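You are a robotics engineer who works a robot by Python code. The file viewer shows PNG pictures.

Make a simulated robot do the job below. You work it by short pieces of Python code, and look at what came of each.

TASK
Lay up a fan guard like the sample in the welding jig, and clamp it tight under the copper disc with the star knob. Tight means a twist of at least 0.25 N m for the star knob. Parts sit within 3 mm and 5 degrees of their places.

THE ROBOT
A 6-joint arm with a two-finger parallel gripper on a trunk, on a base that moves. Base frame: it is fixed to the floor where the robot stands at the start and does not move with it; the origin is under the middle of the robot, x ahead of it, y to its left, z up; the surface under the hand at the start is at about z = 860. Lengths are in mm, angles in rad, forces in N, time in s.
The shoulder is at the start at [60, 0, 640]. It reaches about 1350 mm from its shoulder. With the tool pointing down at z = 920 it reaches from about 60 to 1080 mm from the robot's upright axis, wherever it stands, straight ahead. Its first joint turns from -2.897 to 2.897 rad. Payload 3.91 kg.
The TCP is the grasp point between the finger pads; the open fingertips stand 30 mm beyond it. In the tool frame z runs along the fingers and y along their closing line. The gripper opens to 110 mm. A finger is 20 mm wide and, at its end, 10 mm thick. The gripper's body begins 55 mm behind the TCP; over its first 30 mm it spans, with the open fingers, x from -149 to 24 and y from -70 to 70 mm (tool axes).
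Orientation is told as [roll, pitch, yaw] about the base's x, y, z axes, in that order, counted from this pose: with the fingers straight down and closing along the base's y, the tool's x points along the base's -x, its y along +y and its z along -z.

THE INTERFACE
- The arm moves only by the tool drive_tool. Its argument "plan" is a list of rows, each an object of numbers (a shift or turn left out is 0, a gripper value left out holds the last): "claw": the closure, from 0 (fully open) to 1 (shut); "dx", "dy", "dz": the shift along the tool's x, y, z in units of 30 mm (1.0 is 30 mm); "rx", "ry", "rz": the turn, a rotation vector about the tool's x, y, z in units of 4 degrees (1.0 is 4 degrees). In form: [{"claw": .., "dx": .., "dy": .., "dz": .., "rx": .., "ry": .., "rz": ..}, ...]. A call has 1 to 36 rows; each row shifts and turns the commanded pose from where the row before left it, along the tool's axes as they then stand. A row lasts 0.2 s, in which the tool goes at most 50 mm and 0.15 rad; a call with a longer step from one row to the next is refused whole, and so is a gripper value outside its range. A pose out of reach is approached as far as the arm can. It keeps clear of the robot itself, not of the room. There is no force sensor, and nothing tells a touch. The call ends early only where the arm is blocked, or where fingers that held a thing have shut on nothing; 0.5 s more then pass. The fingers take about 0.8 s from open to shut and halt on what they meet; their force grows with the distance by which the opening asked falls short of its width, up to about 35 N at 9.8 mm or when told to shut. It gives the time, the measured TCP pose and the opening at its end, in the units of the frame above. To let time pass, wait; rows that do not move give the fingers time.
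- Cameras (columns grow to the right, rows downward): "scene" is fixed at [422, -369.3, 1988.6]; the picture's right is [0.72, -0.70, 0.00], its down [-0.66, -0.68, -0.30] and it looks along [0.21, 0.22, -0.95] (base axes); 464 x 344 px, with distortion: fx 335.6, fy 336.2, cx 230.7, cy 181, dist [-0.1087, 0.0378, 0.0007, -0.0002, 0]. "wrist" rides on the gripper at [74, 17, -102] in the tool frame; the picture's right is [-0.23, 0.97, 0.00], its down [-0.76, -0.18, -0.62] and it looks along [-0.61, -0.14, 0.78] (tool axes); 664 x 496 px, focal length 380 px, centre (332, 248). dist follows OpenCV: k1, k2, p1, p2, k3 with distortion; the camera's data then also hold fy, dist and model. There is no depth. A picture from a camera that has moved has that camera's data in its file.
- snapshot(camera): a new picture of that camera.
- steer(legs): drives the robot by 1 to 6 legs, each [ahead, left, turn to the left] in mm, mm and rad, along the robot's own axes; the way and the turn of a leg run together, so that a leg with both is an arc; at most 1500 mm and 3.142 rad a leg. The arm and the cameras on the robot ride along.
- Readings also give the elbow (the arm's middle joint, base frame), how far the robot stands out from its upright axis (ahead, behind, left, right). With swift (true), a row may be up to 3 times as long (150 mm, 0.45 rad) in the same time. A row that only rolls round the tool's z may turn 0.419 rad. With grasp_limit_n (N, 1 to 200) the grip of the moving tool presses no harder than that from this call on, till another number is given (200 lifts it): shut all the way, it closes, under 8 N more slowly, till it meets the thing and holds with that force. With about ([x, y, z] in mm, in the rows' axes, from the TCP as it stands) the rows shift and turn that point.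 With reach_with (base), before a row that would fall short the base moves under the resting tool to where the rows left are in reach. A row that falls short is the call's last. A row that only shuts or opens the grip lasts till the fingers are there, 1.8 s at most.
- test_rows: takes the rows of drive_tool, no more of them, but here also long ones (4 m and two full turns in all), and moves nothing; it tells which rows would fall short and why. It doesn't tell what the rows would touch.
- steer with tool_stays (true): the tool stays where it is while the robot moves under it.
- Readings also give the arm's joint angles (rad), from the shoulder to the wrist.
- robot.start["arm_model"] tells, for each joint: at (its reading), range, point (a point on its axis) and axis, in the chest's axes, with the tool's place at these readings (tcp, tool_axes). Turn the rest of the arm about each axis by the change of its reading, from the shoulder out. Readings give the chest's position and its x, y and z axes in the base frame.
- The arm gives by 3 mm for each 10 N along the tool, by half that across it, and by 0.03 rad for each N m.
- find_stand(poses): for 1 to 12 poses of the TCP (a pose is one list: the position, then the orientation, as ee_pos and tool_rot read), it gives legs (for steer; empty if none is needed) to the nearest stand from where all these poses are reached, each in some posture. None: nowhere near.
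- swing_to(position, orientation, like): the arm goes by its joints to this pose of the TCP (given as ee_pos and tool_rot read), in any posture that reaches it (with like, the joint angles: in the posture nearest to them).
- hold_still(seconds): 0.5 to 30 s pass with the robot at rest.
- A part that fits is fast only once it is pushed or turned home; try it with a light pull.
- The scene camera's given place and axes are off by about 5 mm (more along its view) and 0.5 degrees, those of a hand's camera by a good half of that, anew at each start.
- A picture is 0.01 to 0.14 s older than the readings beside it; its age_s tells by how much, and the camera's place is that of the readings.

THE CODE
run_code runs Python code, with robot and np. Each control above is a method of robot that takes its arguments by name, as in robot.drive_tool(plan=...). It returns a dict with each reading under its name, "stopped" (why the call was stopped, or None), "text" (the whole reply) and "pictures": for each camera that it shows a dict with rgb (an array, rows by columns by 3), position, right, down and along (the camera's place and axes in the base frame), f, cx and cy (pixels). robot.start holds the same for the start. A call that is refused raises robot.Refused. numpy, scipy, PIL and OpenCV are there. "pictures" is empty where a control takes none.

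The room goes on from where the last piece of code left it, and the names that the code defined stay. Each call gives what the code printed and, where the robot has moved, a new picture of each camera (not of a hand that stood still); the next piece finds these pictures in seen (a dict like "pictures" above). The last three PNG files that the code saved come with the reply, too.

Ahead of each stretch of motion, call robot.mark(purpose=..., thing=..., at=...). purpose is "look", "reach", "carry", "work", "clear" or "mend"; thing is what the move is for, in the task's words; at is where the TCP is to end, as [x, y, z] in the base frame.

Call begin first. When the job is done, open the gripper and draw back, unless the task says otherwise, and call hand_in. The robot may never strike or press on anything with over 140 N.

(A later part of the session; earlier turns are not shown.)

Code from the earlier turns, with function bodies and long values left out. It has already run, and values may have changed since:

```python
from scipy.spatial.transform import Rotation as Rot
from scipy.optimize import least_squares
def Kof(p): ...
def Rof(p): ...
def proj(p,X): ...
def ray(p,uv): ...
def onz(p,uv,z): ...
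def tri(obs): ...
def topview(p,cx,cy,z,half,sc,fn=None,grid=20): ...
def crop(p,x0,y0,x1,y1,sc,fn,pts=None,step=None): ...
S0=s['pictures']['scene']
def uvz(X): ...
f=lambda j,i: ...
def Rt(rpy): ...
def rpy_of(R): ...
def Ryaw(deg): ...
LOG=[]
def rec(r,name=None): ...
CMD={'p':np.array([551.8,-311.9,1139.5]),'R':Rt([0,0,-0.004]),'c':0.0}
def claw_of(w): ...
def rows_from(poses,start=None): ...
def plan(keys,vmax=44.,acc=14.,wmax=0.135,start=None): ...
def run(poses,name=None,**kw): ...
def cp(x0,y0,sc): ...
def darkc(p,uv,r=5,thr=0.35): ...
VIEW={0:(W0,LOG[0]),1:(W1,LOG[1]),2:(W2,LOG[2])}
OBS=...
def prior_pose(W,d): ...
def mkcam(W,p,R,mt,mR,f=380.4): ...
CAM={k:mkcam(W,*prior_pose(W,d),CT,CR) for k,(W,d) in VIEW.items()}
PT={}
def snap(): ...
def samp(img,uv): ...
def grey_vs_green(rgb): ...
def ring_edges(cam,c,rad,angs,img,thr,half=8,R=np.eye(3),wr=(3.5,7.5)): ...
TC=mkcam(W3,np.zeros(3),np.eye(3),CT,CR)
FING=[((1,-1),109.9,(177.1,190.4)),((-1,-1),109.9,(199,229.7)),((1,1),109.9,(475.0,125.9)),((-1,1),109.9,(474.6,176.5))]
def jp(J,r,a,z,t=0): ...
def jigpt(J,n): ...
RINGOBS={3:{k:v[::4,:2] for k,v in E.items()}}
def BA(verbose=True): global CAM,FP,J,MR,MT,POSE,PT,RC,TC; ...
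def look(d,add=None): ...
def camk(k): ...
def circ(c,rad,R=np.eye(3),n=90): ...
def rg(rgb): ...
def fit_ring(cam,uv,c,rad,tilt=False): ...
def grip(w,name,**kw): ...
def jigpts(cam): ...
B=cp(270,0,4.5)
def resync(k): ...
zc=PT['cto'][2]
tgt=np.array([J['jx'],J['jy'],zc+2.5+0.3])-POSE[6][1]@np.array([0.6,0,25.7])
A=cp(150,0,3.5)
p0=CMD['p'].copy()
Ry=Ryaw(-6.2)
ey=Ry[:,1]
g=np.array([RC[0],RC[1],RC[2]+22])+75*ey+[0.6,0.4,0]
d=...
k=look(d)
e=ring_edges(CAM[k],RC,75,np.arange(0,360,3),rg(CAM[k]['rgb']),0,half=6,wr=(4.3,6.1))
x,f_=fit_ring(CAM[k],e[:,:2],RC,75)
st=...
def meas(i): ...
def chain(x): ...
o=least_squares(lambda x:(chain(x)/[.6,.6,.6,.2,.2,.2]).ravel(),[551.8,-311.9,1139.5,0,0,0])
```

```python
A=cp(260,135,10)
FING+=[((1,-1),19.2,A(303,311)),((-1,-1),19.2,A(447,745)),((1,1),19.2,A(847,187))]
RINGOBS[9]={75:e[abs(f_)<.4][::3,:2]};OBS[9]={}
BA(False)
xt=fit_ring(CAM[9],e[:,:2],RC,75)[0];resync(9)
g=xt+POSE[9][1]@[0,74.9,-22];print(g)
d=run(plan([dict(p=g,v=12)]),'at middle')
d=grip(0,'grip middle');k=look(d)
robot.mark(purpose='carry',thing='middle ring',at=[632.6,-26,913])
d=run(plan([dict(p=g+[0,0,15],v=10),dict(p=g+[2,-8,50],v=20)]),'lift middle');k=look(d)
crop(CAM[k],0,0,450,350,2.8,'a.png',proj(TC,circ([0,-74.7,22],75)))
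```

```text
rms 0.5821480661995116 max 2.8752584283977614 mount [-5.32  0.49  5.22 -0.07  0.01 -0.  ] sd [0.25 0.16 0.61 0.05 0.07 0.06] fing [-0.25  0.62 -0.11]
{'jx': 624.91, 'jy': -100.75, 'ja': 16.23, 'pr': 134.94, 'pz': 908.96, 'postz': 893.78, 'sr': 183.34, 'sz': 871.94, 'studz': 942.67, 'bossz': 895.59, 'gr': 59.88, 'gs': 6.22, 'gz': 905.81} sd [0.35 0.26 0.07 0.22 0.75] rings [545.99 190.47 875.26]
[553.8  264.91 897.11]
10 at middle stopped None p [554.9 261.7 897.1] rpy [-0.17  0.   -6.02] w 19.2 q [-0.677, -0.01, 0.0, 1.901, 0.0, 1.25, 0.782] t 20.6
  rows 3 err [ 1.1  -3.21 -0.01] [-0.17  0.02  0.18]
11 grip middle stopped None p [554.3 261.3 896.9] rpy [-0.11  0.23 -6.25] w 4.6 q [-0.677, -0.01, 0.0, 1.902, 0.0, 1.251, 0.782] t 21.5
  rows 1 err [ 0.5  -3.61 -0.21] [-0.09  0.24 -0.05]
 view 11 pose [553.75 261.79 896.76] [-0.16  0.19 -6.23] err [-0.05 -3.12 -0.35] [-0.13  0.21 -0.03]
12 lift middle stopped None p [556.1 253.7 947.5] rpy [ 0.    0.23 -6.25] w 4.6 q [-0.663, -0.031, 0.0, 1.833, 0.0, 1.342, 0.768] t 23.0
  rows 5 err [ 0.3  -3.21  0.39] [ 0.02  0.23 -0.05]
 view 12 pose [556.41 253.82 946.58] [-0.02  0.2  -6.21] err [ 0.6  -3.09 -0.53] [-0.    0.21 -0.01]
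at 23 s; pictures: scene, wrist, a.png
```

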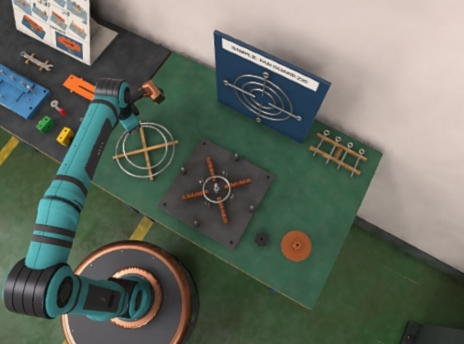

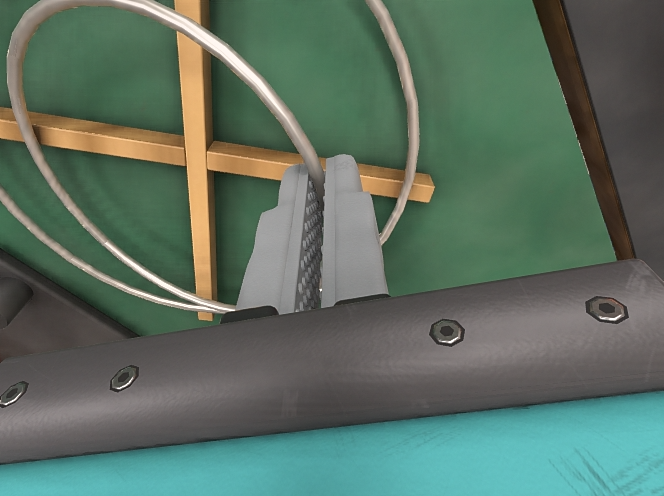

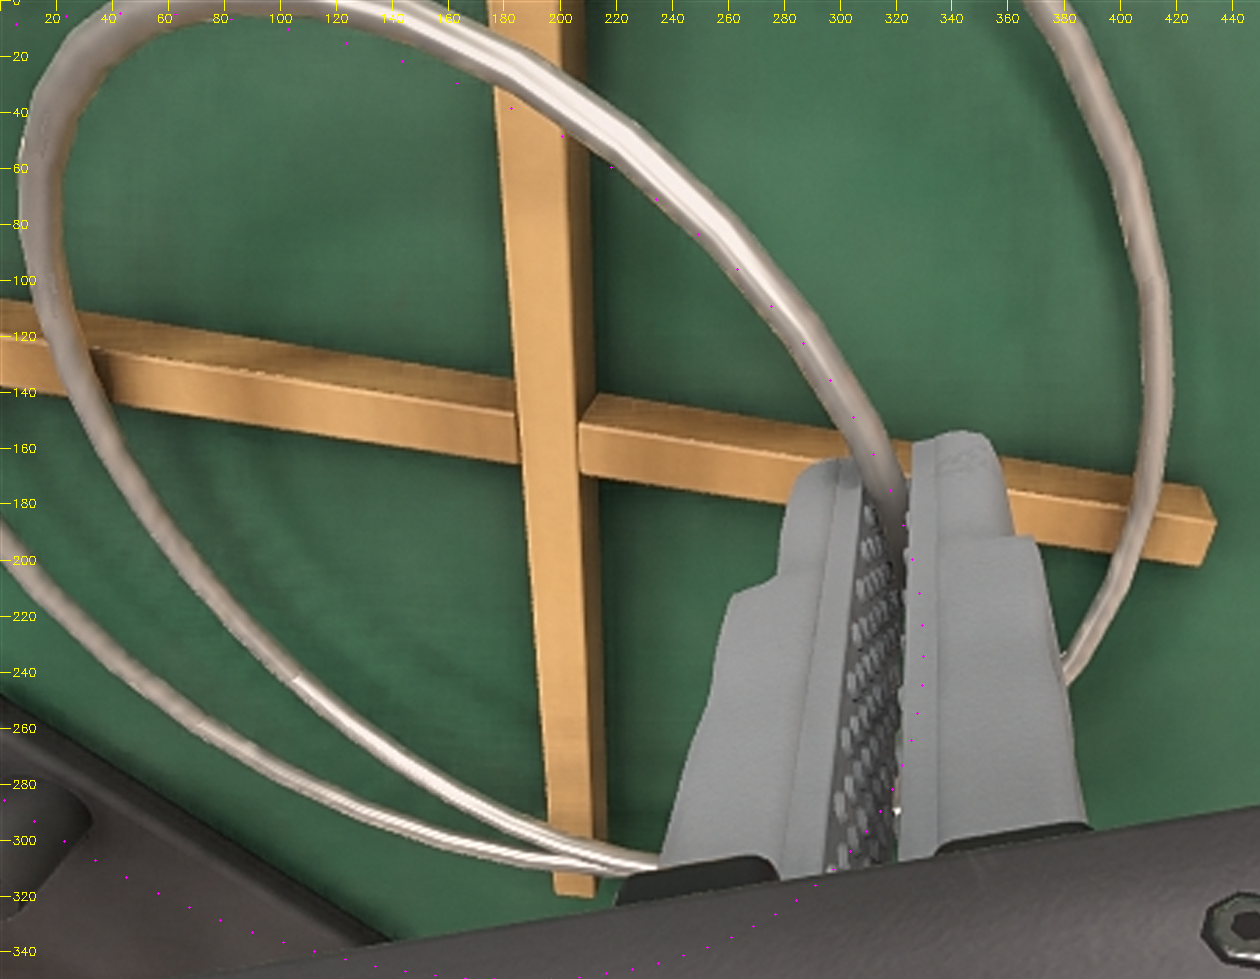

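```python
A=cp(0,0,2.8)
uv=np.array([A(*q) for q in [(868,462),(800,350),(720,240),(620,140),(500,65),(400,20),(80,55),(42,160),(50,290),(85,410),(150,525),(220,612),(300,686),(420,772),(540,830)]])
def fit_hinged(cam,uv,c,rad,tx):
    def res(q):
        P=proj(cam,circ(q[:3],rad,Rot.from_rotvec([*np.radians(q[3:5]),0]).as_matrix(),720))
        i=np.argmin(((uv[:,None]-P[None])**2).sum(2),1);t=P[(i+1)%720]-P[i-1];t/=np.linalg.norm(t,axis=1,keepdims=True)
        dd=uv-P[i];return dd[:,0]*t[:,1]-dd[:,1]*t[:,0]
    o=least_squares(res,[*c,tx,0],loss='soft_l1');return o.x,o.fun
x,f_=fit_hinged(CAM[12],uv,[548,184,897],75,21);print(x,f_)
Rr=Rot.from_rotvec([*np.radians(x[3:5]),0]).as_matrix();P=circ(x[:3],75,Rr,360);print(P[P[:,2].argmin()],P[P[:,2].argmax()],POSE[12][1].T@(P[P[:,2].argmax()]-POSE[12][0]))
crop(seen['wrist'],0,0,450,350,2.8,'a.png',proj(CAM[12],P[::4]))
crop(CAM[11],0,0,450,350,2.8,'b.png',proj(TC,circ([0,-74.7,22],75)))
crop(seen['scene'],100,105,195,195,10,'c.png')
```

```text
[549.1  180.57 894.14  18.67  -2.67] [-0.82  1.64  0.09 -1.43  0.36  0.48 -2.47  0.87  1.99 -0.18 -0.85 -0.83  0.15  0.42  0.1 ]
[539.24 110.28 869.9 ] [558.97 250.85 918.38] [-2.97 -2.67 28.19]
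at 23 s; pictures: a.png, b.png, c.png
```

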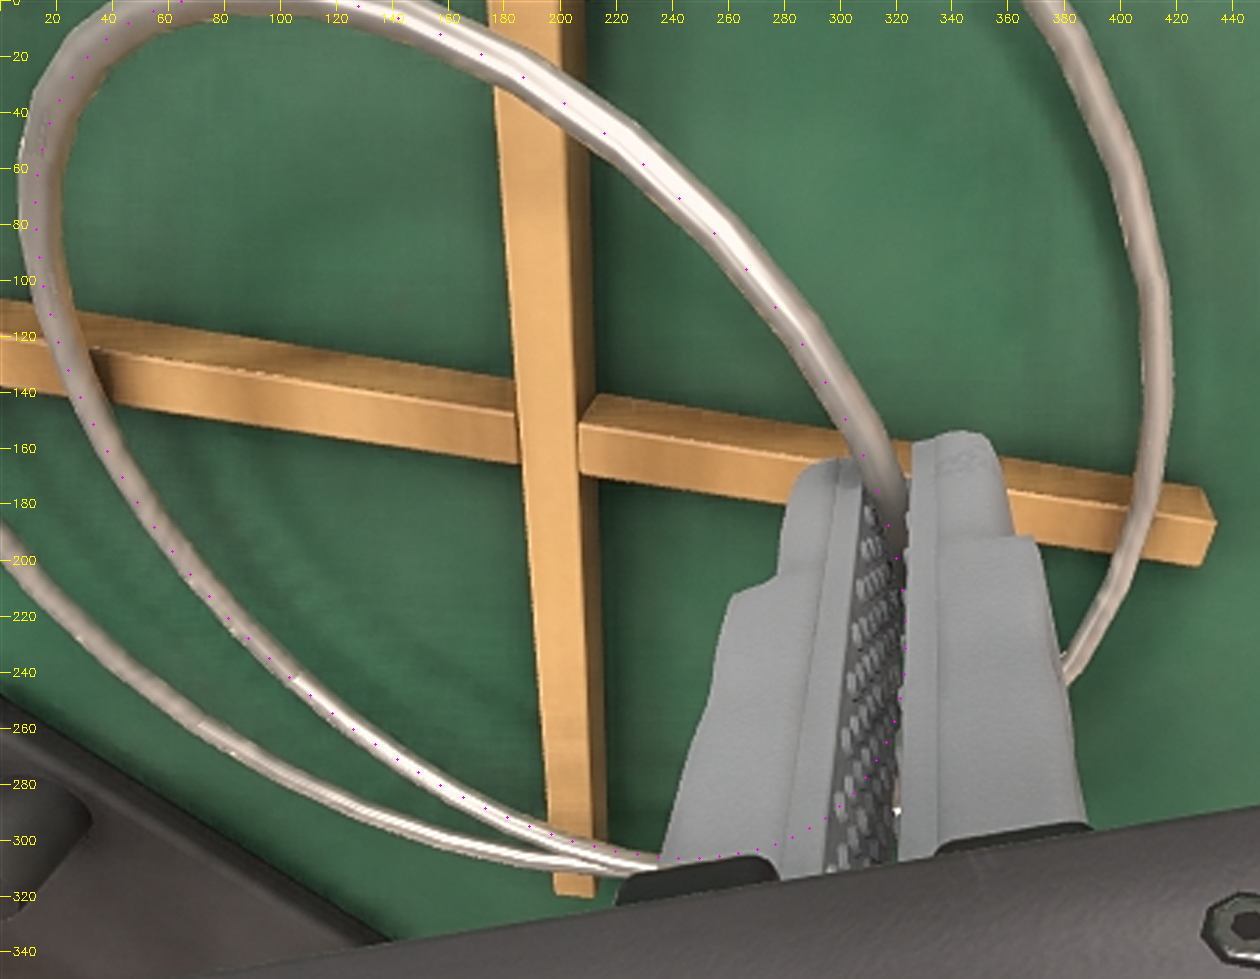

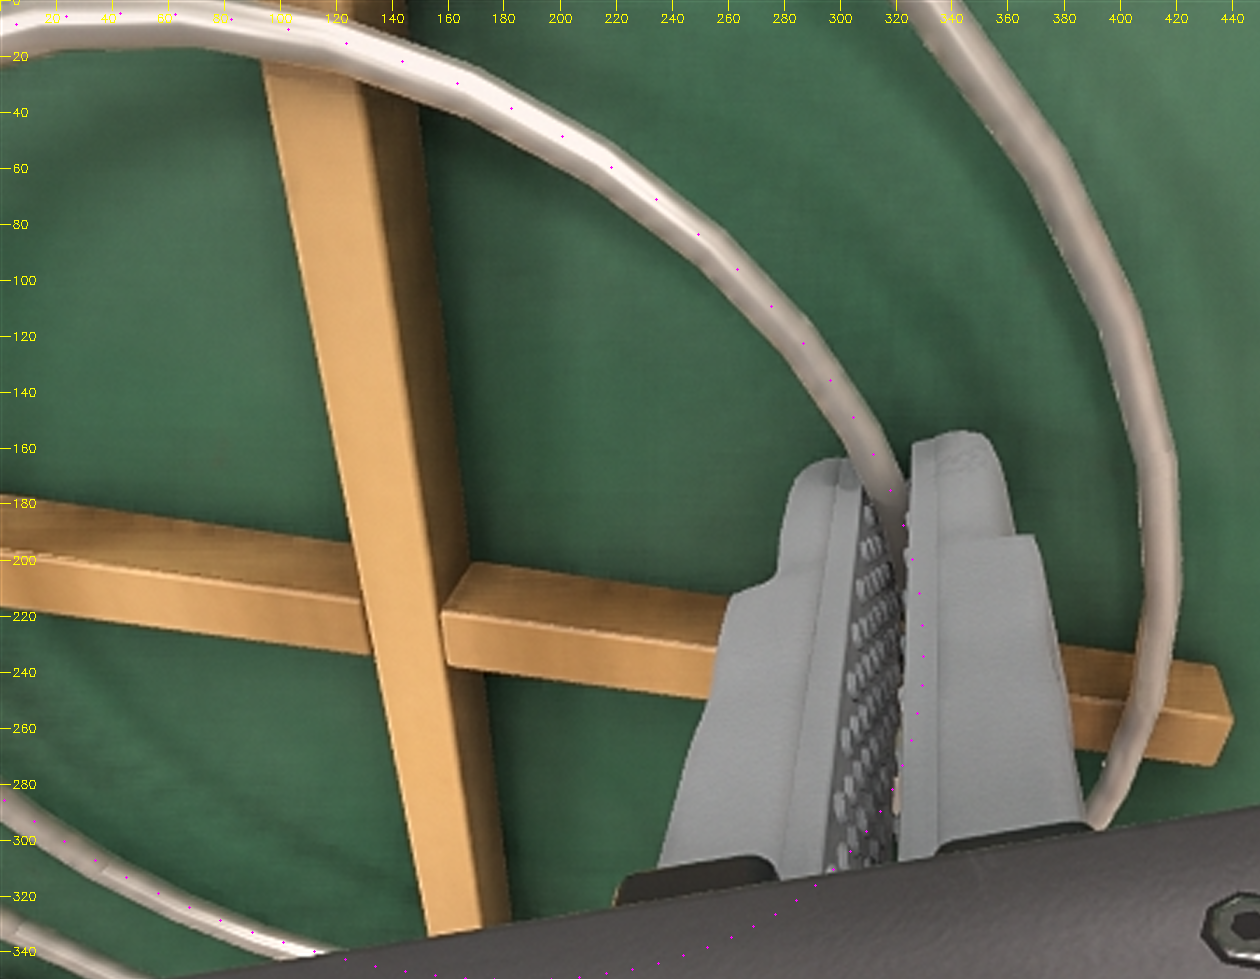

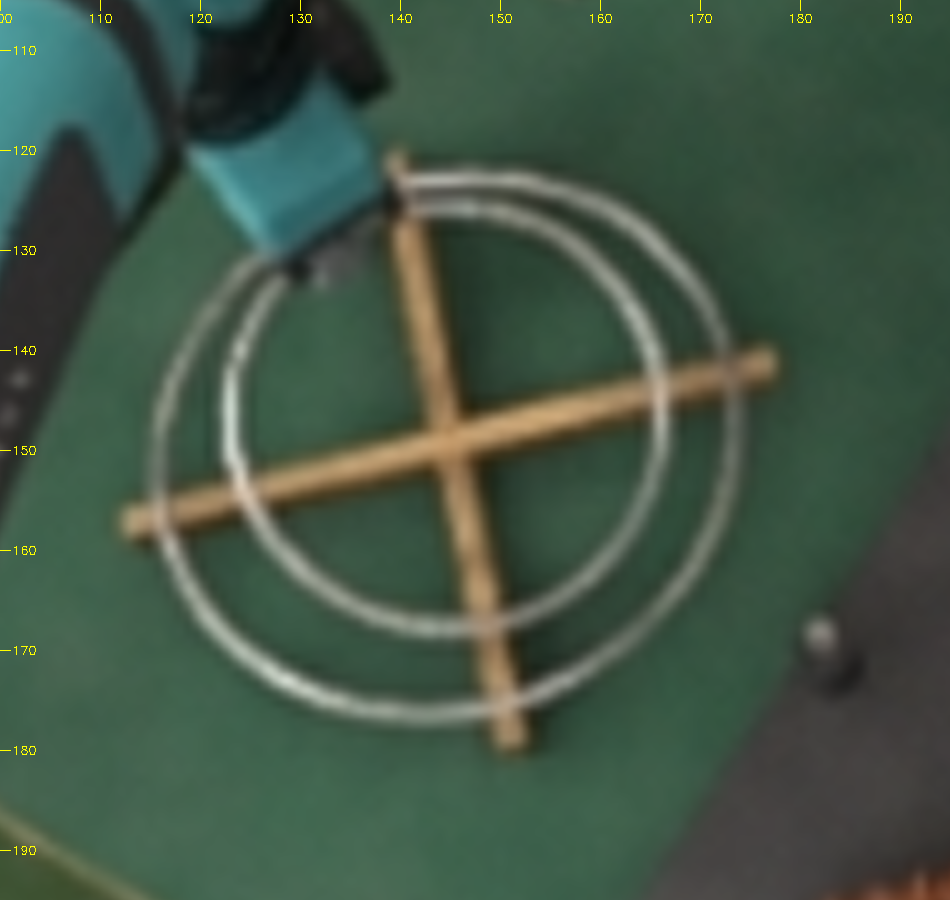

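```python
st[10]=(POSE[9][0].copy(),Ryaw(-6.2))
for i in range(10,len(LOG)):
    p,R=st.get(i) or (LOG[i-1]['cmd']['p'],LOG[i-1]['cmd']['R'])
    LOG[i]['rel']=(R.T@(LOG[i]['cmd']['p']-p),R.T@LOG[i]['cmd']['R'])
CH0=2
def est_cmd(decay=0.93,show=0):
    def ch(x):
        p,R=CMD['p']+x[:3],Rot.from_rotvec(np.radians(x[3:])).as_matrix()@CMD['R'];out=[];w=[]
        for n,i in enumerate(range(len(LOG)-1,CH0-1,-1)):
            m=meas(i);out.append(np.r_[m[0]-p,np.degrees(Rot.from_matrix(m[1]@R.T).as_rotvec())])
            w.append(0 if LOG[i].get('touch') else decay**n*(1 if np.linalg.norm(LOG[i]['rel'][0])>.5 else .5))
            R=R@LOG[i]['rel'][1].T;p=p-R@LOG[i]['rel'][0]
        return np.array(out),np.array(w)[:,None]
    def res(x):
        a,w=ch(x);return (a*w/[.9,.9,.9,.13,.13,.13]).ravel()
    o=least_squares(res,np.zeros(6))
    if show: print(ch(o.x)[0][:show])
    print('cmd shift',o.x)
    CMD['p']=CMD['p']+o.x[:3];CMD['R']=Rot.from_rotvec(np.radians(o.x[3:])).as_matrix()@CMD['R']
def run(poses,name=None,**kw):
    for i in range(0,len(poses),36):
        ch=poses[i:i+36]
        r=robot.drive_tool(plan=rows_from(ch),**kw)
        rel=(CMD['R'].T@(ch[-1][0]-CMD['p']),CMD['R'].T@ch[-1][1])
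        CMD.update(p=ch[-1][0].copy(),R=ch[-1][1].copy(),c=ch[-1][2])
        d=rec(r,name);d['cmd']=dict(CMD);d['rel']=rel
        print('  rows',len(ch),'err',d['p']-CMD['p'],np.degrees(Rot.from_matrix(d['R']@CMD['R'].T).as_rotvec()))
        if r['stopped']: print(r['text']);raise RuntimeError('stopped')
    return d
est_cmd(show=11)
F=np.array([RC[0],RC[1],0])-77*ey
ks=[dict(p=F+ey*a+[0,0,z],v=26) for a,z in((118,996),(78,1034),(35,1075))];print([k['p'] for k in ks])
robot.mark(purpose='carry',thing='middle ring',at=[633,-26,913])
d=run(plan(ks),'middle hanging');k=look(d)
```

```text
[[ 0.17 -0.6  -0.82  0.12  0.11  0.02]
 [-0.4  -0.52 -0.62 -0.01  0.11 -0.01]
 [ 0.75 -0.61 -0.28 -0.05 -0.07  0.21]
 [-0.39  2.55 -0.27 -0.05 -0.07  0.09]
 [-1.85 -0.85  0.7   0.02  0.03 -0.08]
 [-1.   -0.17  1.28  0.02 -0.08 -0.08]
 [-0.32 -0.02  1.04 -0.13  0.04 -0.11]
 [ 0.14 -1.31  1.87  0.18  0.25 -0.09]
 [ 0.67 -0.96  1.11  0.2   0.04 -0.06]
 [-0.22 -0.33 -0.6   0.17 -0.08  0.15]
 [ 1.34  1.01 -0.72  0.04 -0.05 -0.3 ]]
cmd shift [ 0.43 -2.49  0.29 -0.13  0.09 -0.02]
[array([550.41, 231.23, 996.  ]), array([ 546.09,  191.46, 1034.  ]), array([ 541.45,  148.71, 1075.  ])]
13 middle hanging stopped None p [ 540.  149. 1076.] rpy [-0.23  0.23 -6.07] w 4.2 q [-0.517, -0.159, 0.0, 1.723, 0.0, 1.58, 0.62] t 25.4
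  rows 9 err [-1.45  0.29  1.  ] [-0.08  0.16  0.15]
 view 13 pose [ 540.23  148.39 1076.02] [-0.2   0.18 -6.09] err [-1.22 -0.33  1.02] [-0.06  0.11  0.13]
at 25 s; pictures: scene, wrist
```

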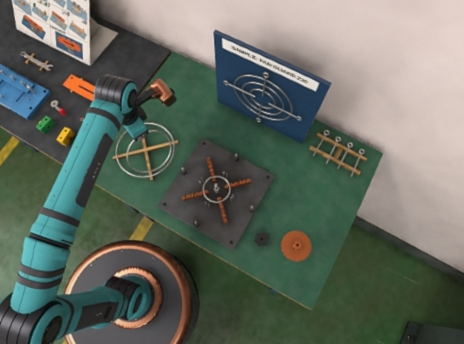

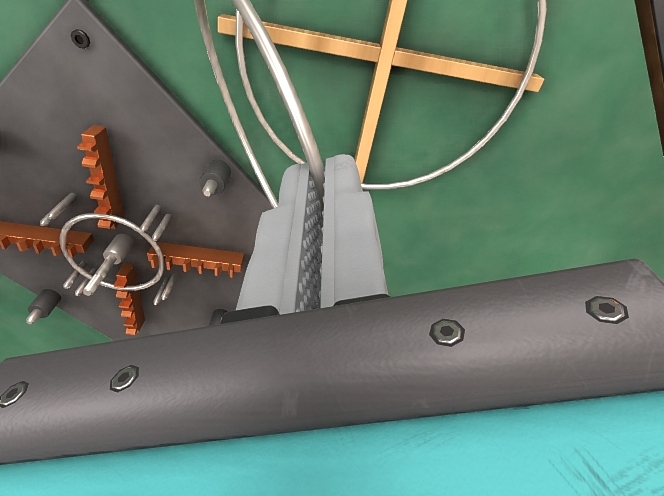

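```python
Wn=seen['wrist'];print(Wn['age_s'],np.abs(Wn['rgb'].astype(int)-CAM[13]['rgb']).mean())
def ring_tool(th,zw,rad,x0=0,ph=0,n=360):
    # hinge on tool x through (.,0,zw); ring runs to -y, tipping to +z by th; ph: turn about the closing line
    t=np.radians(th);a=np.linspace(0,2*np.pi,n,endpoint=False);e=np.array([0,-np.cos(t),np.sin(t)])
    P=np.outer(rad*np.sin(a),[1,0,0])+np.outer(rad*(1-np.cos(a)),e)
    return (P+[x0,0,0])@Rot.from_rotvec([0,np.radians(ph),0]).as_matrix().T+[0,0.2,zw]
crop(CAM[13],180,0,400,220,5,'a.png',proj(TC,ring_tool(80,23,75,n=120)))
crop(Wn,180,0,400,220,5,'b.png')
crop(seen['scene'],100,95,195,195,10,'c.png')
```

```text
0.047 16.0682376684156
at 25 s; pictures: a.png, b.png, c.png
```

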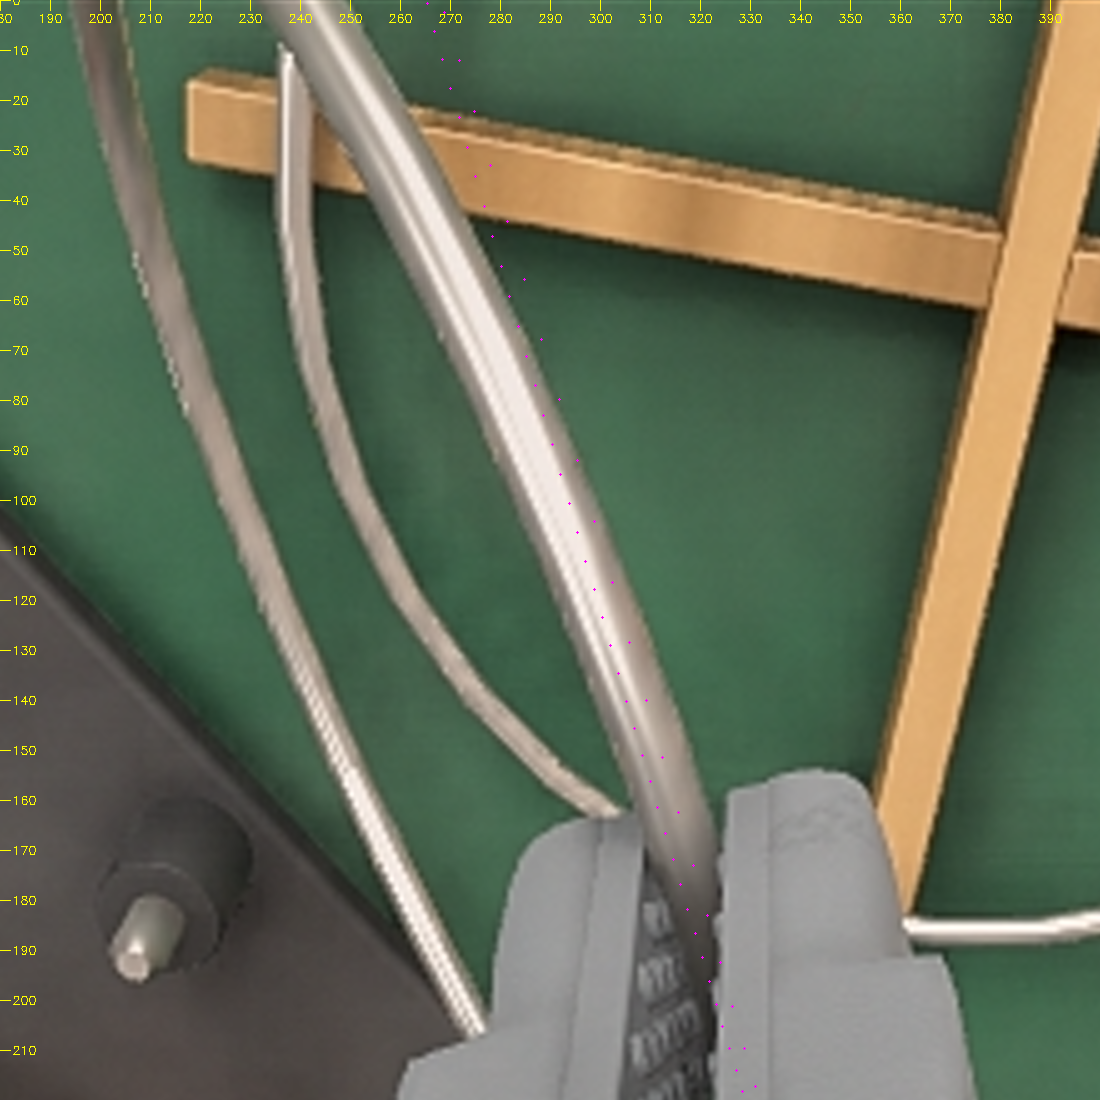

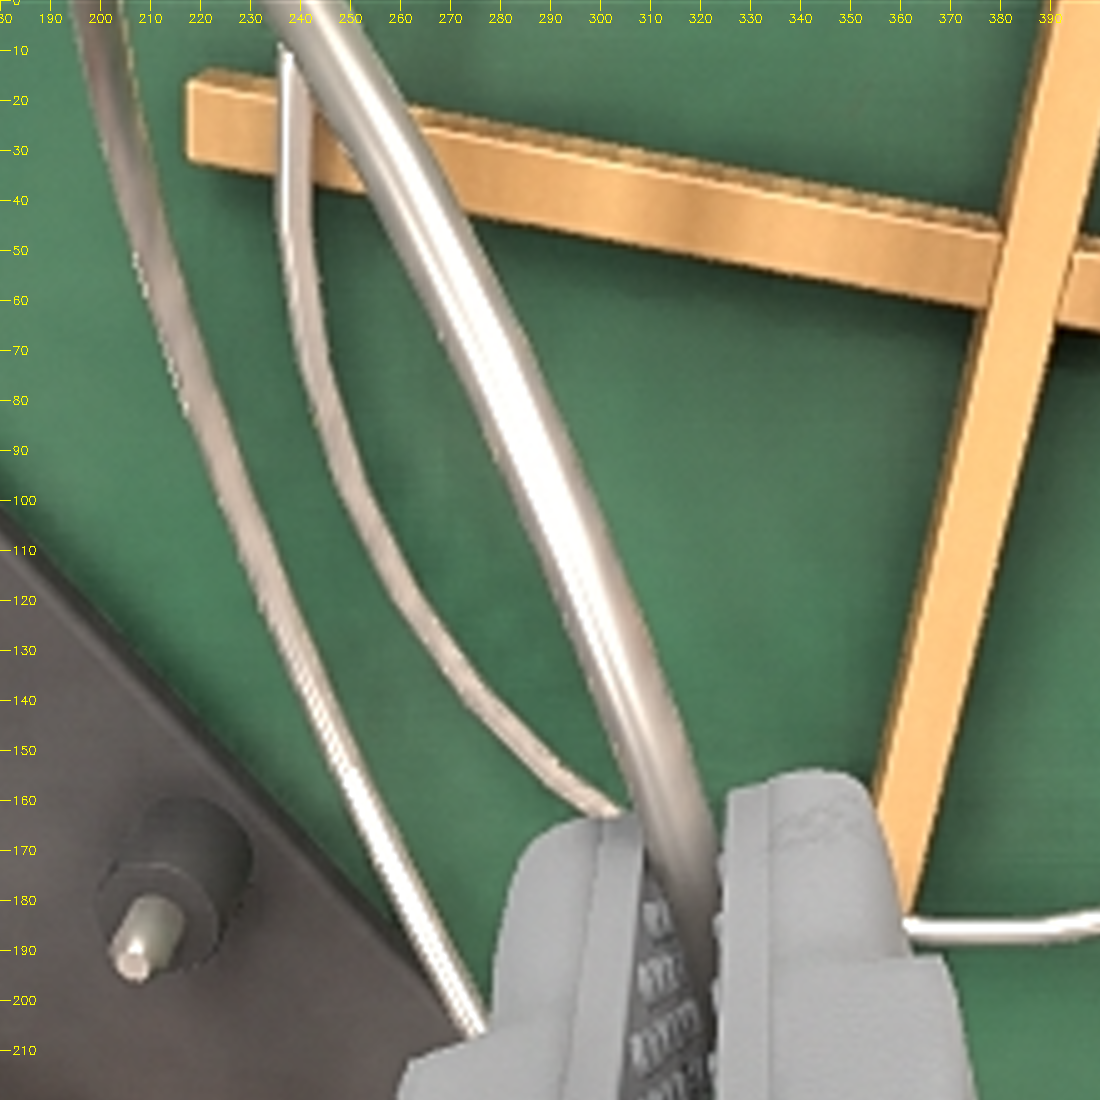

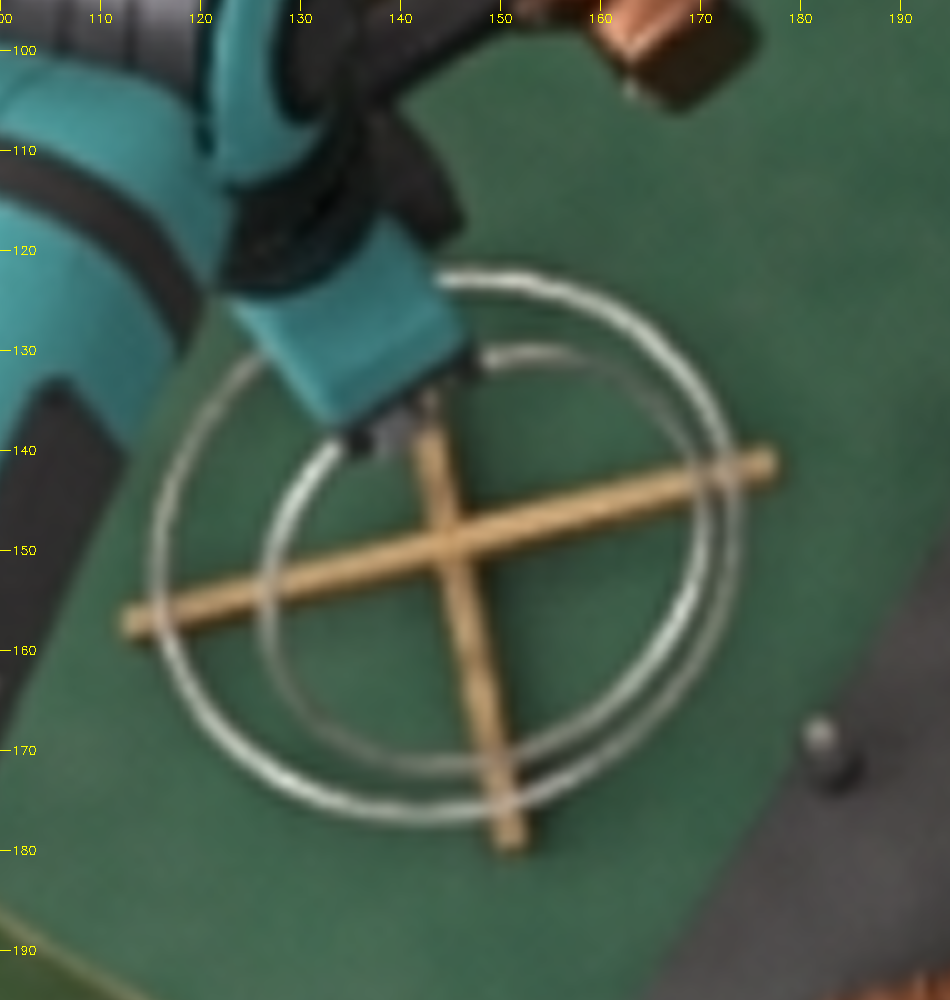

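```python
A=cp(180,0,5)
uv=np.array([A(*q) for q in [(683,860),(655,750),(600,600),(535,450),(468,300),(392,150),(315,20),(100,20),(133,200),(185,400),(260,600),(350,800),(452,1000)]])
def curve_res(P,uv):
    n=len(P);i=np.argmin(((uv[:,None]-P[None])**2).sum(2),1);t=P[(i+1)%n]-P[i-1];t/=np.linalg.norm(t,axis=1,keepdims=True)
    dd=uv-P[i];return dd[:,0]*t[:,1]-dd[:,1]*t[:,0]
def fit_hang(uv,rad,th0,zw0):
    o=least_squares(lambda q:np.r_[curve_res(proj(TC,ring_tool(q[0],q[1],rad,q[2],q[3],1440)),uv),(q[1]-zw0)/3,q[2]/2],[th0,zw0,0,0]);return o.x,o.fun
x,f_=fit_hang(uv,75,62,23);print(x,f_)
P=ring_tool(x[0],x[1],75,x[2],x[3],120)
crop(CAM[13],180,0,400,220,5,'a.png',proj(TC,P))
Pw=P@POSE[13][1].T+POSE[13][0];print(Pw[Pw[:,2].argmin()])
crop(seen['scene'],100,95,195,195,10,'c.png',proj(S0,np.r_[Pw,circ(RC,105)]))
crop(CAM[13],0,0,280,345,4,'b.png',np.r_[jigpts(CAM[13]),proj(CAM[13],circ([J['jx'],J['jy'],PT['cto'][2]+2.5],45))])
for n in ('t0','t1','t2','t3','t4','t5','cto','cbo'):
    q=PT[n]-[J['jx'],J['jy'],0];a=np.radians(J['ja']+225);print(n,round(q[0]*np.cos(a)+q[1]*np.sin(a),1),round(-q[0]*np.sin(a)+q[1]*np.cos(a),1),round(q[2],1))
# tooth profile on the comb's near face
a=np.radians(J['ja']+225);er=np.array([np.cos(a),np.sin(a),0]);et=np.array([-np.sin(a),np.cos(a),0]);C0=np.array([J['jx'],J['jy'],0])
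A=cp(10,0,4.5)
for q in [(455,543),(482,546),(536,531),(553,520),(620,531),(622,546),(632,568),(659,571),(686,550),(693,541)]:
    dd=ray(CAM[6],A(*q))[0];o_=CAM[6]['position'];X=o_+dd*((-5-(o_-C0)@et)/(dd@et));print(q,round((X-C0)@er,1),round(X[2],1))
```

```text
[63.29 22.91  0.15 -1.95] [ 1.32 -0.26 -0.33  0.27 -0.03 -0.21 -0.14  0.91  0.07 -1.36 -0.85  0.27  1.17 -0.03  0.07]
[533.04  81.05 919.39]
t0 112.3 -0.1 896.7
t1 97.7 0.1 896.7
t2 82.2 0.0 896.7
t3 67.6 -0.0 897.0
t4 52.1 0.1 896.9
t5 37.6 0.0 896.7
cto 119.7 -4.5 888.3
cbo 119.2 -4.9 869.4
(455, 543) 83.0 897.5
(482, 546) 80.9 897.3
(536, 531) 78.4 892.5
(553, 520) 78.1 889.7
(620, 531) 72.3 889.8
(622, 546) 71.0 892.8
(632, 568) 68.6 897.0
(659, 571) 66.5 896.8
(686, 550) 66.0 891.6
(693, 541) 66.1 889.4
at 25 s; pictures: a.png, c.png, b.png
```

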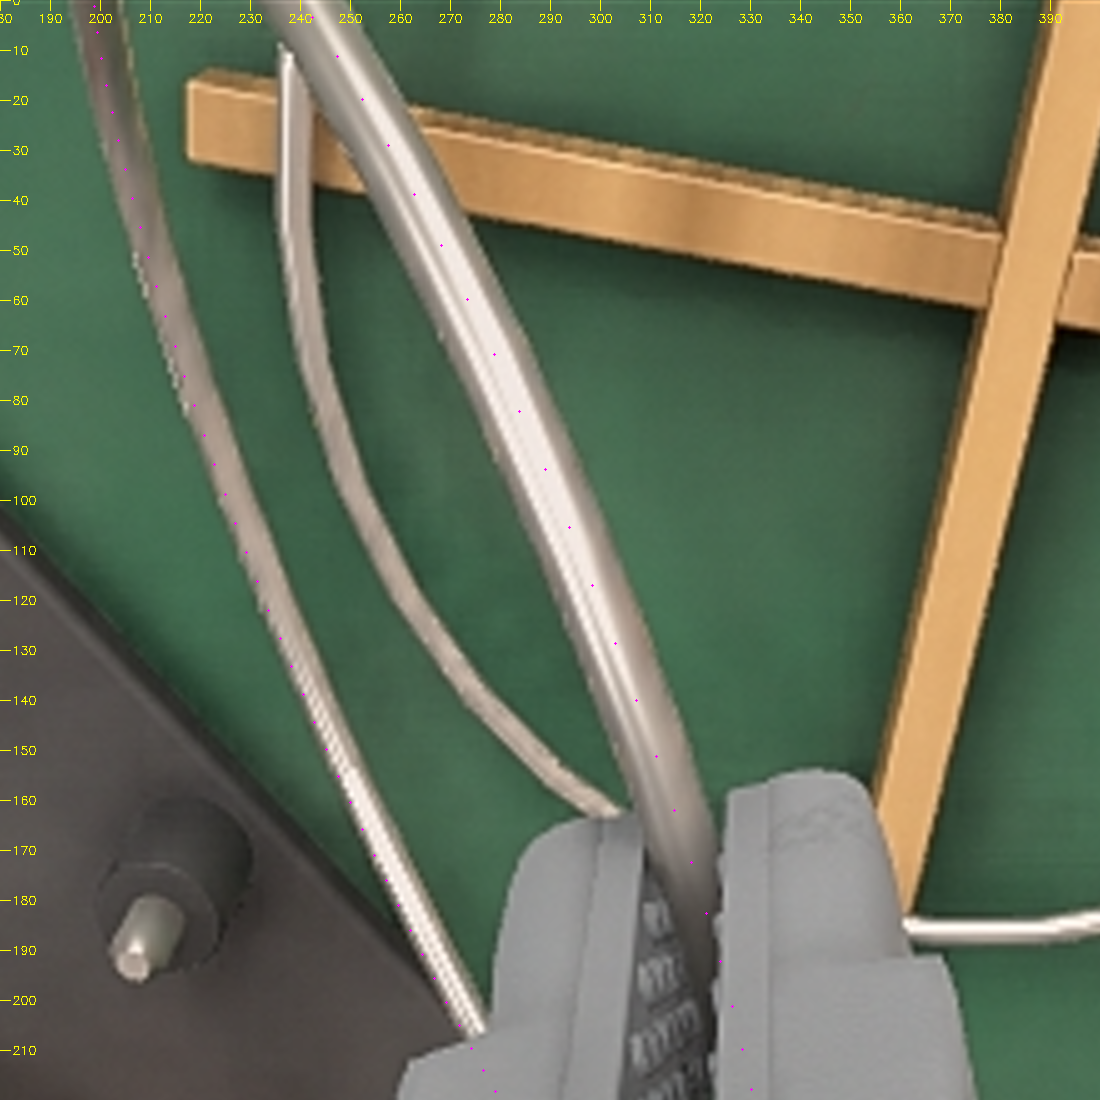

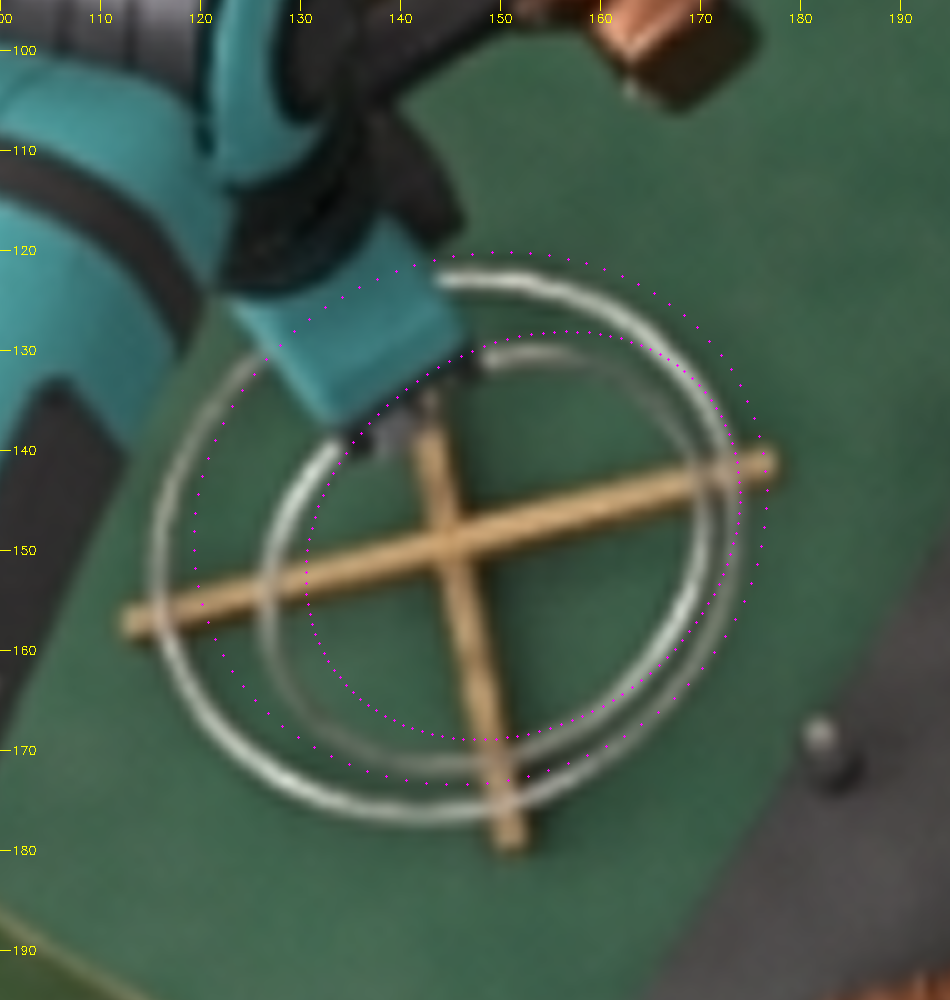

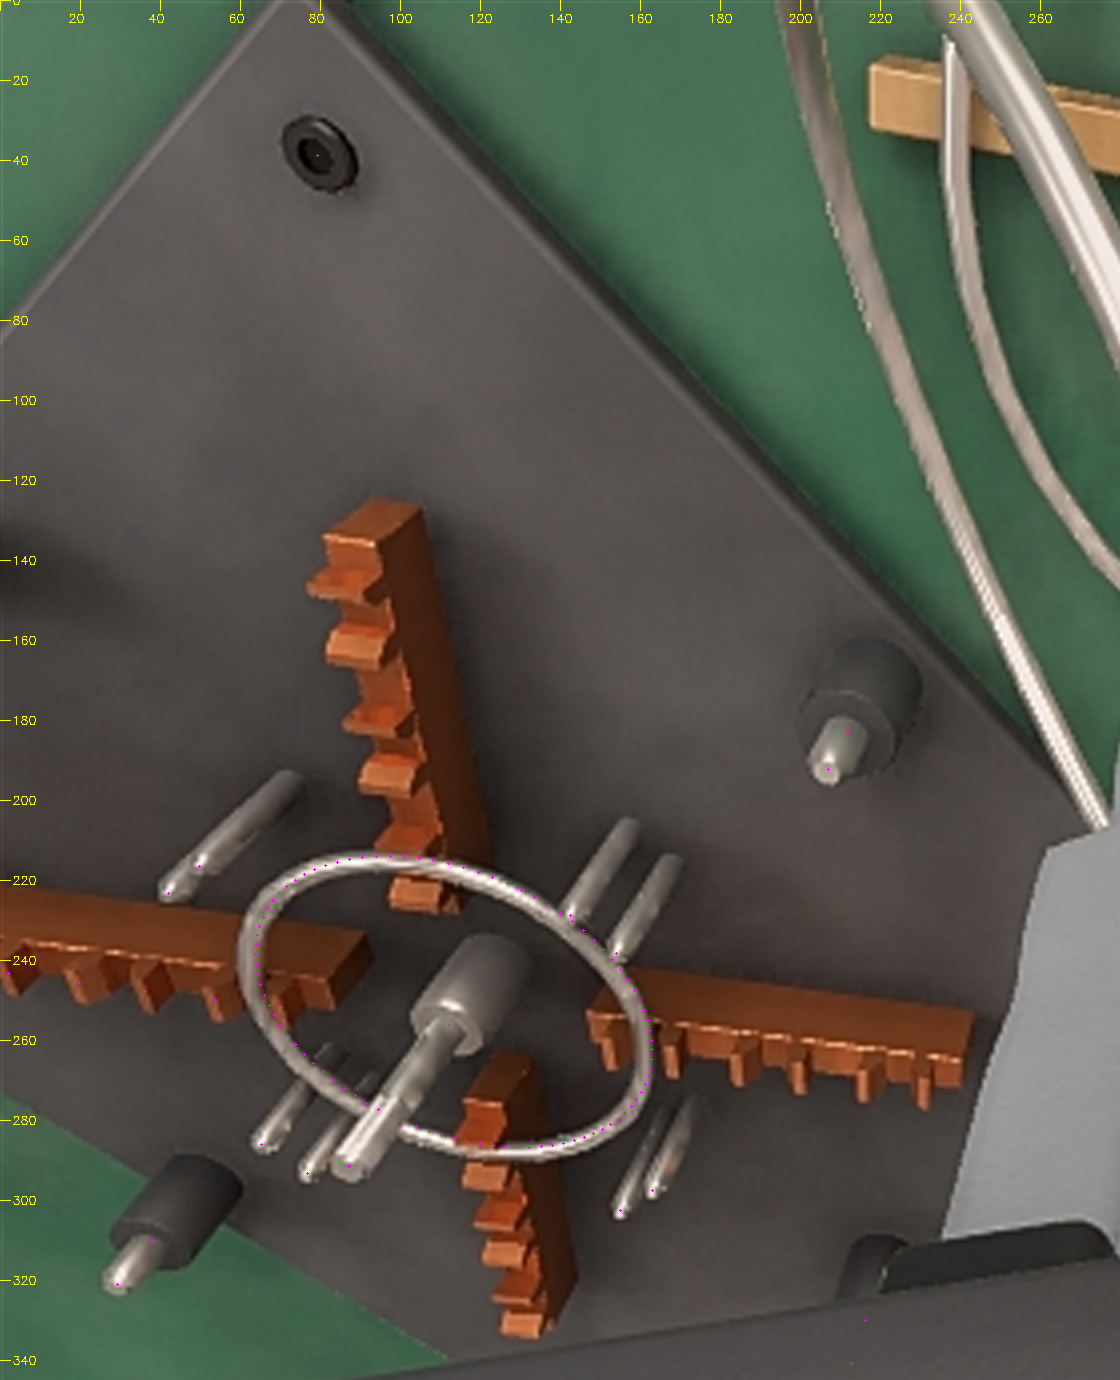

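```python
A=cp(0,0,4)
OBS[13]=dict(scNL=A(316,157),pinL=A(826,773),pinR=A(117,1287),stud=A(347,1168),gF1=A(620,1213),gF2=A(653,1192),gR1=A(260,1147),gR2=A(306,1175),gN1=A(166,895))
BA(False);est_cmd()
ZC=888.7
def lay_pose(rad,beta,th,zw,R,x0=0,ph=0,dz=0,comb=225):
    # TCP so that the ring's point at beta from its low point lies in the notch of that comb
    P=ring_tool(th,zw,rad,x0,ph,3600)[int(round(1800-beta*10))]
    return jp(J,rad,comb,ZC+2.5+dz)-R@P
Rm=Ryaw(J['ja']+45+18-90)
print(lay_pose(75,18,0,22.9,Rm),jp(J,75,63,ZC+2.5+22.9))
h=lay_pose(75,18,63.3,22.9,Rm,dz=18);print(h)
d=run(plan([dict(p=[560,70,1114],v=34,b=40),dict(p=h+[2,12,50],R=Rm,v=34,b=25),dict(p=h,v=18)],acc=8),'middle hover');k=look(d)
P=ring_tool(x[0],x[1],75,x[2],x[3],120)
crop(CAM[k],150,0,400,250,5,'a.png',np.r_[proj(TC,P),jigpts(CAM[k])])
```

```text
rms 0.5755757294265722 max 3.2574361199695954 mount [-5.37  0.52  5.2  -0.08 -0.01 -0.02] sd [0.24 0.15 0.61 0.04 0.06 0.05] fing [-0.26  0.62 -0.11]
{'jx': 624.88, 'jy': -100.81, 'ja': 16.22, 'pr': 134.84, 'pz': 909.14, 'postz': 893.92, 'sr': 183.38, 'sz': 871.91, 'studz': 942.77, 'bossz': 895.65, 'gr': 59.88, 'gs': 6.22, 'gz': 905.9} sd [0.33 0.25 0.06 0.19 0.71] rings [545.98 190.44 875.27]
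cmd shift [-0.24 -0.04  0.17 -0.01  0.01  0.02]
[638.87 -27.33 914.1 ] [638.91 -27.14 914.1 ]
[ 623.8  -106.49 1062.83]
14 middle hover stopped None p [ 622.2 -107.6 1063.1] rpy [  0.06   0.23 -10.83] w 4.2 q [0.017, -0.131, 0.0, 1.721, 0.0, 1.553, 0.168] t 29.3
  rows 15 err [-1.6  -1.11  0.27] [ 0.1   0.21 -0.05]
 view 14 pose [ 622.22 -107.92 1062.94] [  0.05   0.17 -10.83] err [-1.58 -1.42  0.12] [ 0.08  0.15 -0.05]
at 29 s; pictures: scene, wrist, a.png
```

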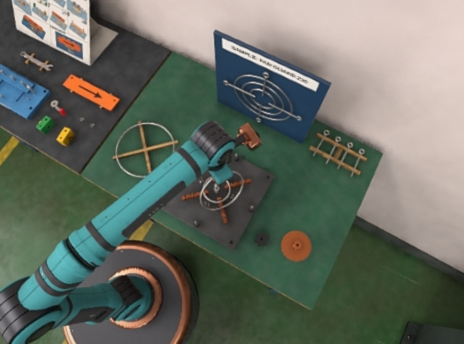

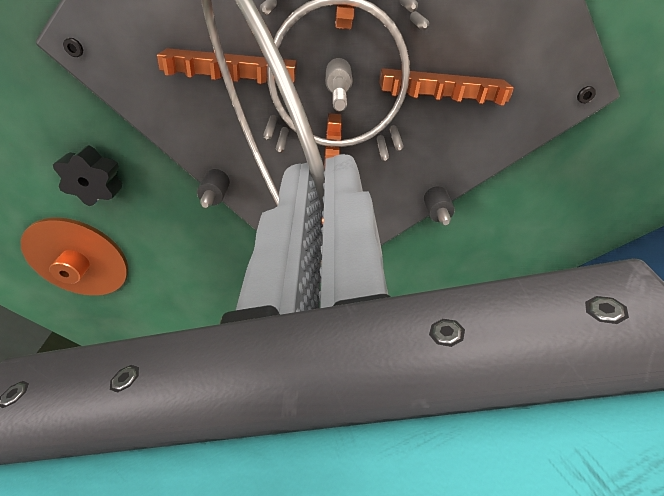

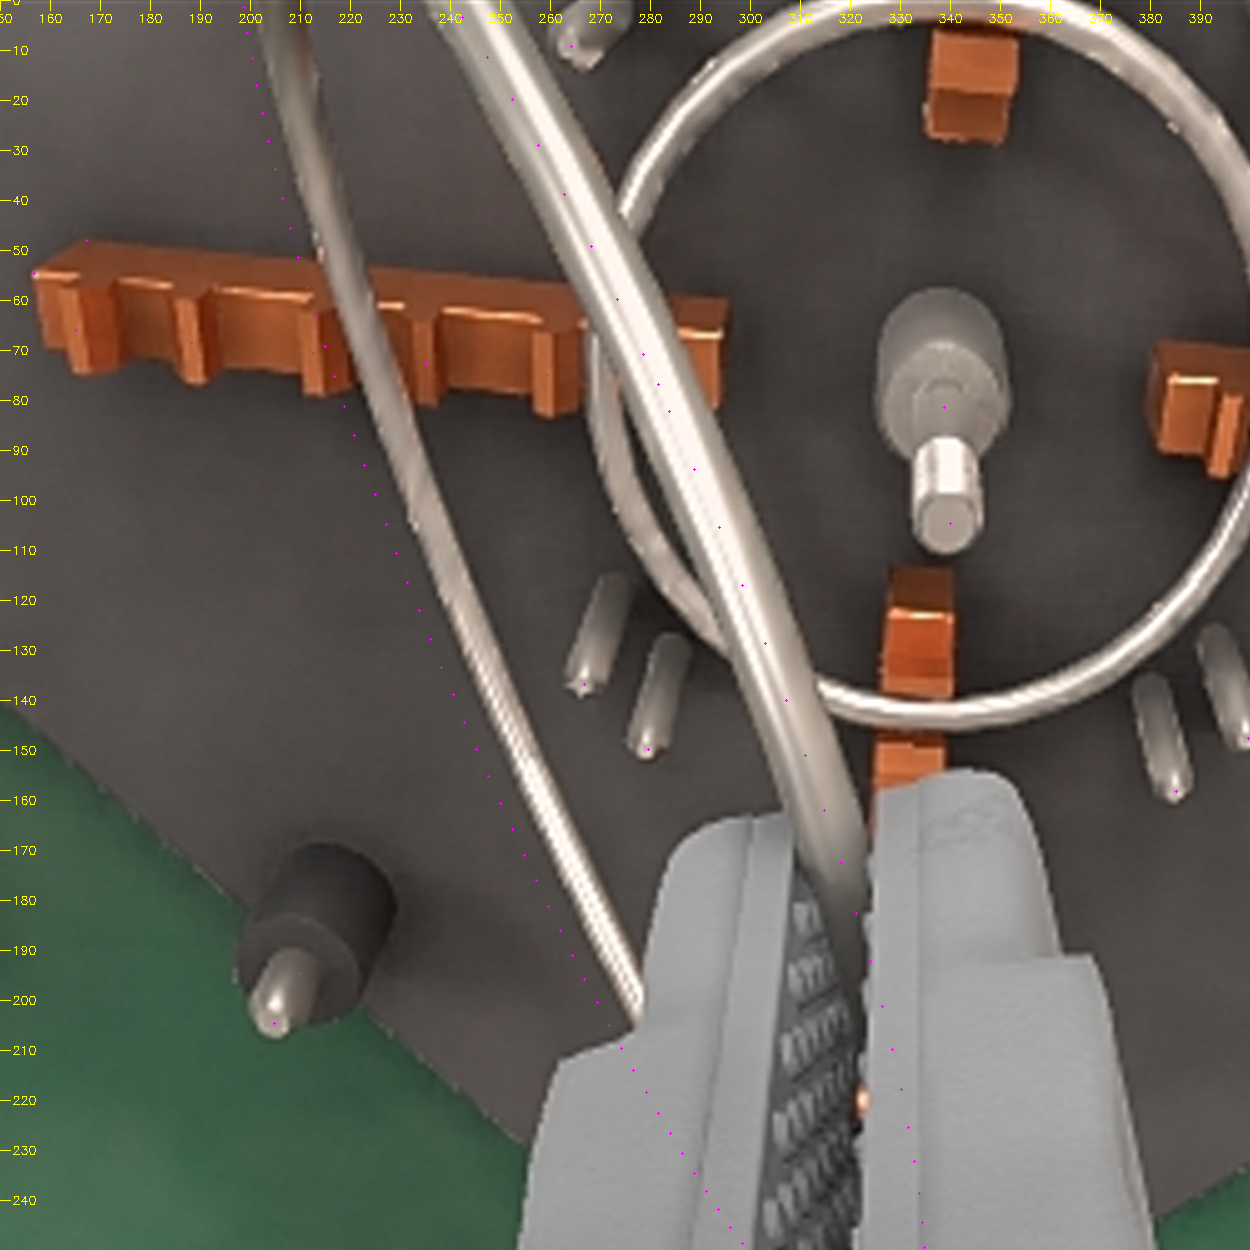

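```python
A=cp(150,0,5)
uv=np.array([A(*q) for q in [(833,860),(805,750),(752,600),(689,450),(622,300),(546,150),(475,20),(290,20),(322,200),(387,400),(461,600),(542,800),(630,990)]])
OBS[14]=dict(stud=A(945,521),pinR=A(272,1023),gR1=A(582,688),gR2=A(646,750),gF1=A(1175,794),scNR=darkc(CAM[14],(71.5,47.5),5),scFL=darkc(CAM[14],(586,95),4),knob=darkc(CAM[14],(83,181),6),disc=darkc(CAM[14],(63.5,273.5),6),cto=A(33,273))
BA(False);est_cmd()
x,f_=fit_hang(uv,75,65,23);print(x,f_)
def arc(rad,beta,th0,th1,zw,R,x0=0,ph=0,step=6):
    n=max(int(np.ceil(abs(th0-th1)/step)),1)
    return [dict(p=lay_pose(rad,beta,t,zw,R,x0,ph*t/65,dz=1.2*np.sin(np.radians(t))),v=16 if t>12 else 9,b=8) for t in np.linspace(th0,th1,n+1)]
ks=arc(75,18,x[0],30,x[1],Rm,x[2],x[3]);ks[0].update(v=7,b=2)
print(CMD['p'],ks[0]['p'],ks[-1]['p'])
d=run(plan([dict(p=ks[0]['p']+[0,0,9],R=Rm,v=8,b=3)]+ks,acc=6),'middle half');k=look(d)
P=ring_tool(30,x[1],75,x[2],x[3]/2,120)
crop(CAM[k],20,0,400,320,3.4,'a.png',np.r_[proj(TC,P),jigpts(CAM[k])])
```

```text
rms 0.6435222402612272 max 4.021887325195621 mount [-5.37  0.6   5.21 -0.1  -0.01 -0.03] sd [0.24 0.14 0.61 0.04 0.06 0.05] fing [-0.26  0.62 -0.11]
{'jx': 624.81, 'jy': -100.87, 'ja': 16.21, 'pr': 134.81, 'pz': 909.34, 'postz': 894.12, 'sr': 183.6, 'sz': 872.69, 'studz': 942.88, 'bossz': 895.81, 'gr': 59.84, 'gs': 6.22, 'gz': 906.09} sd [0.32 0.23 0.06 0.18 0.71] rings [545.97 190.39 875.31]
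cmd shift [-0.32 -0.29 -0.14  0.01  0.03 -0.03]
[65.44 22.82 -0.94 -1.37] [ 1.15 -0.44 -0.74 -0.21 -0.05  0.41  0.2   0.68 -0.97 -0.11  0.31  0.16  0.14 -0.06 -0.47]
[ 623.48 -106.78 1062.69] [ 618.72 -110.62 1048.7 ] [633.41 -46.32 988.02]
15 middle half stopped None p [633.6 -46.4 989.2] rpy [  0.23  -0.11 -10.83] w 4.5 q [-0.098, -0.108, 0.0, 1.833, 0.002, 1.412, 0.283] t 32.0
  rows 11 err [ 0.19 -0.08  1.18] [ 0.2  -0.16 -0.05]
 view 15 pose [634.11 -46.37 989.53] [  0.2   -0.09 -10.91] err [ 0.7  -0.05  1.51] [ 0.18 -0.13 -0.13]
at 32 s; pictures: scene, wrist, a.png
```

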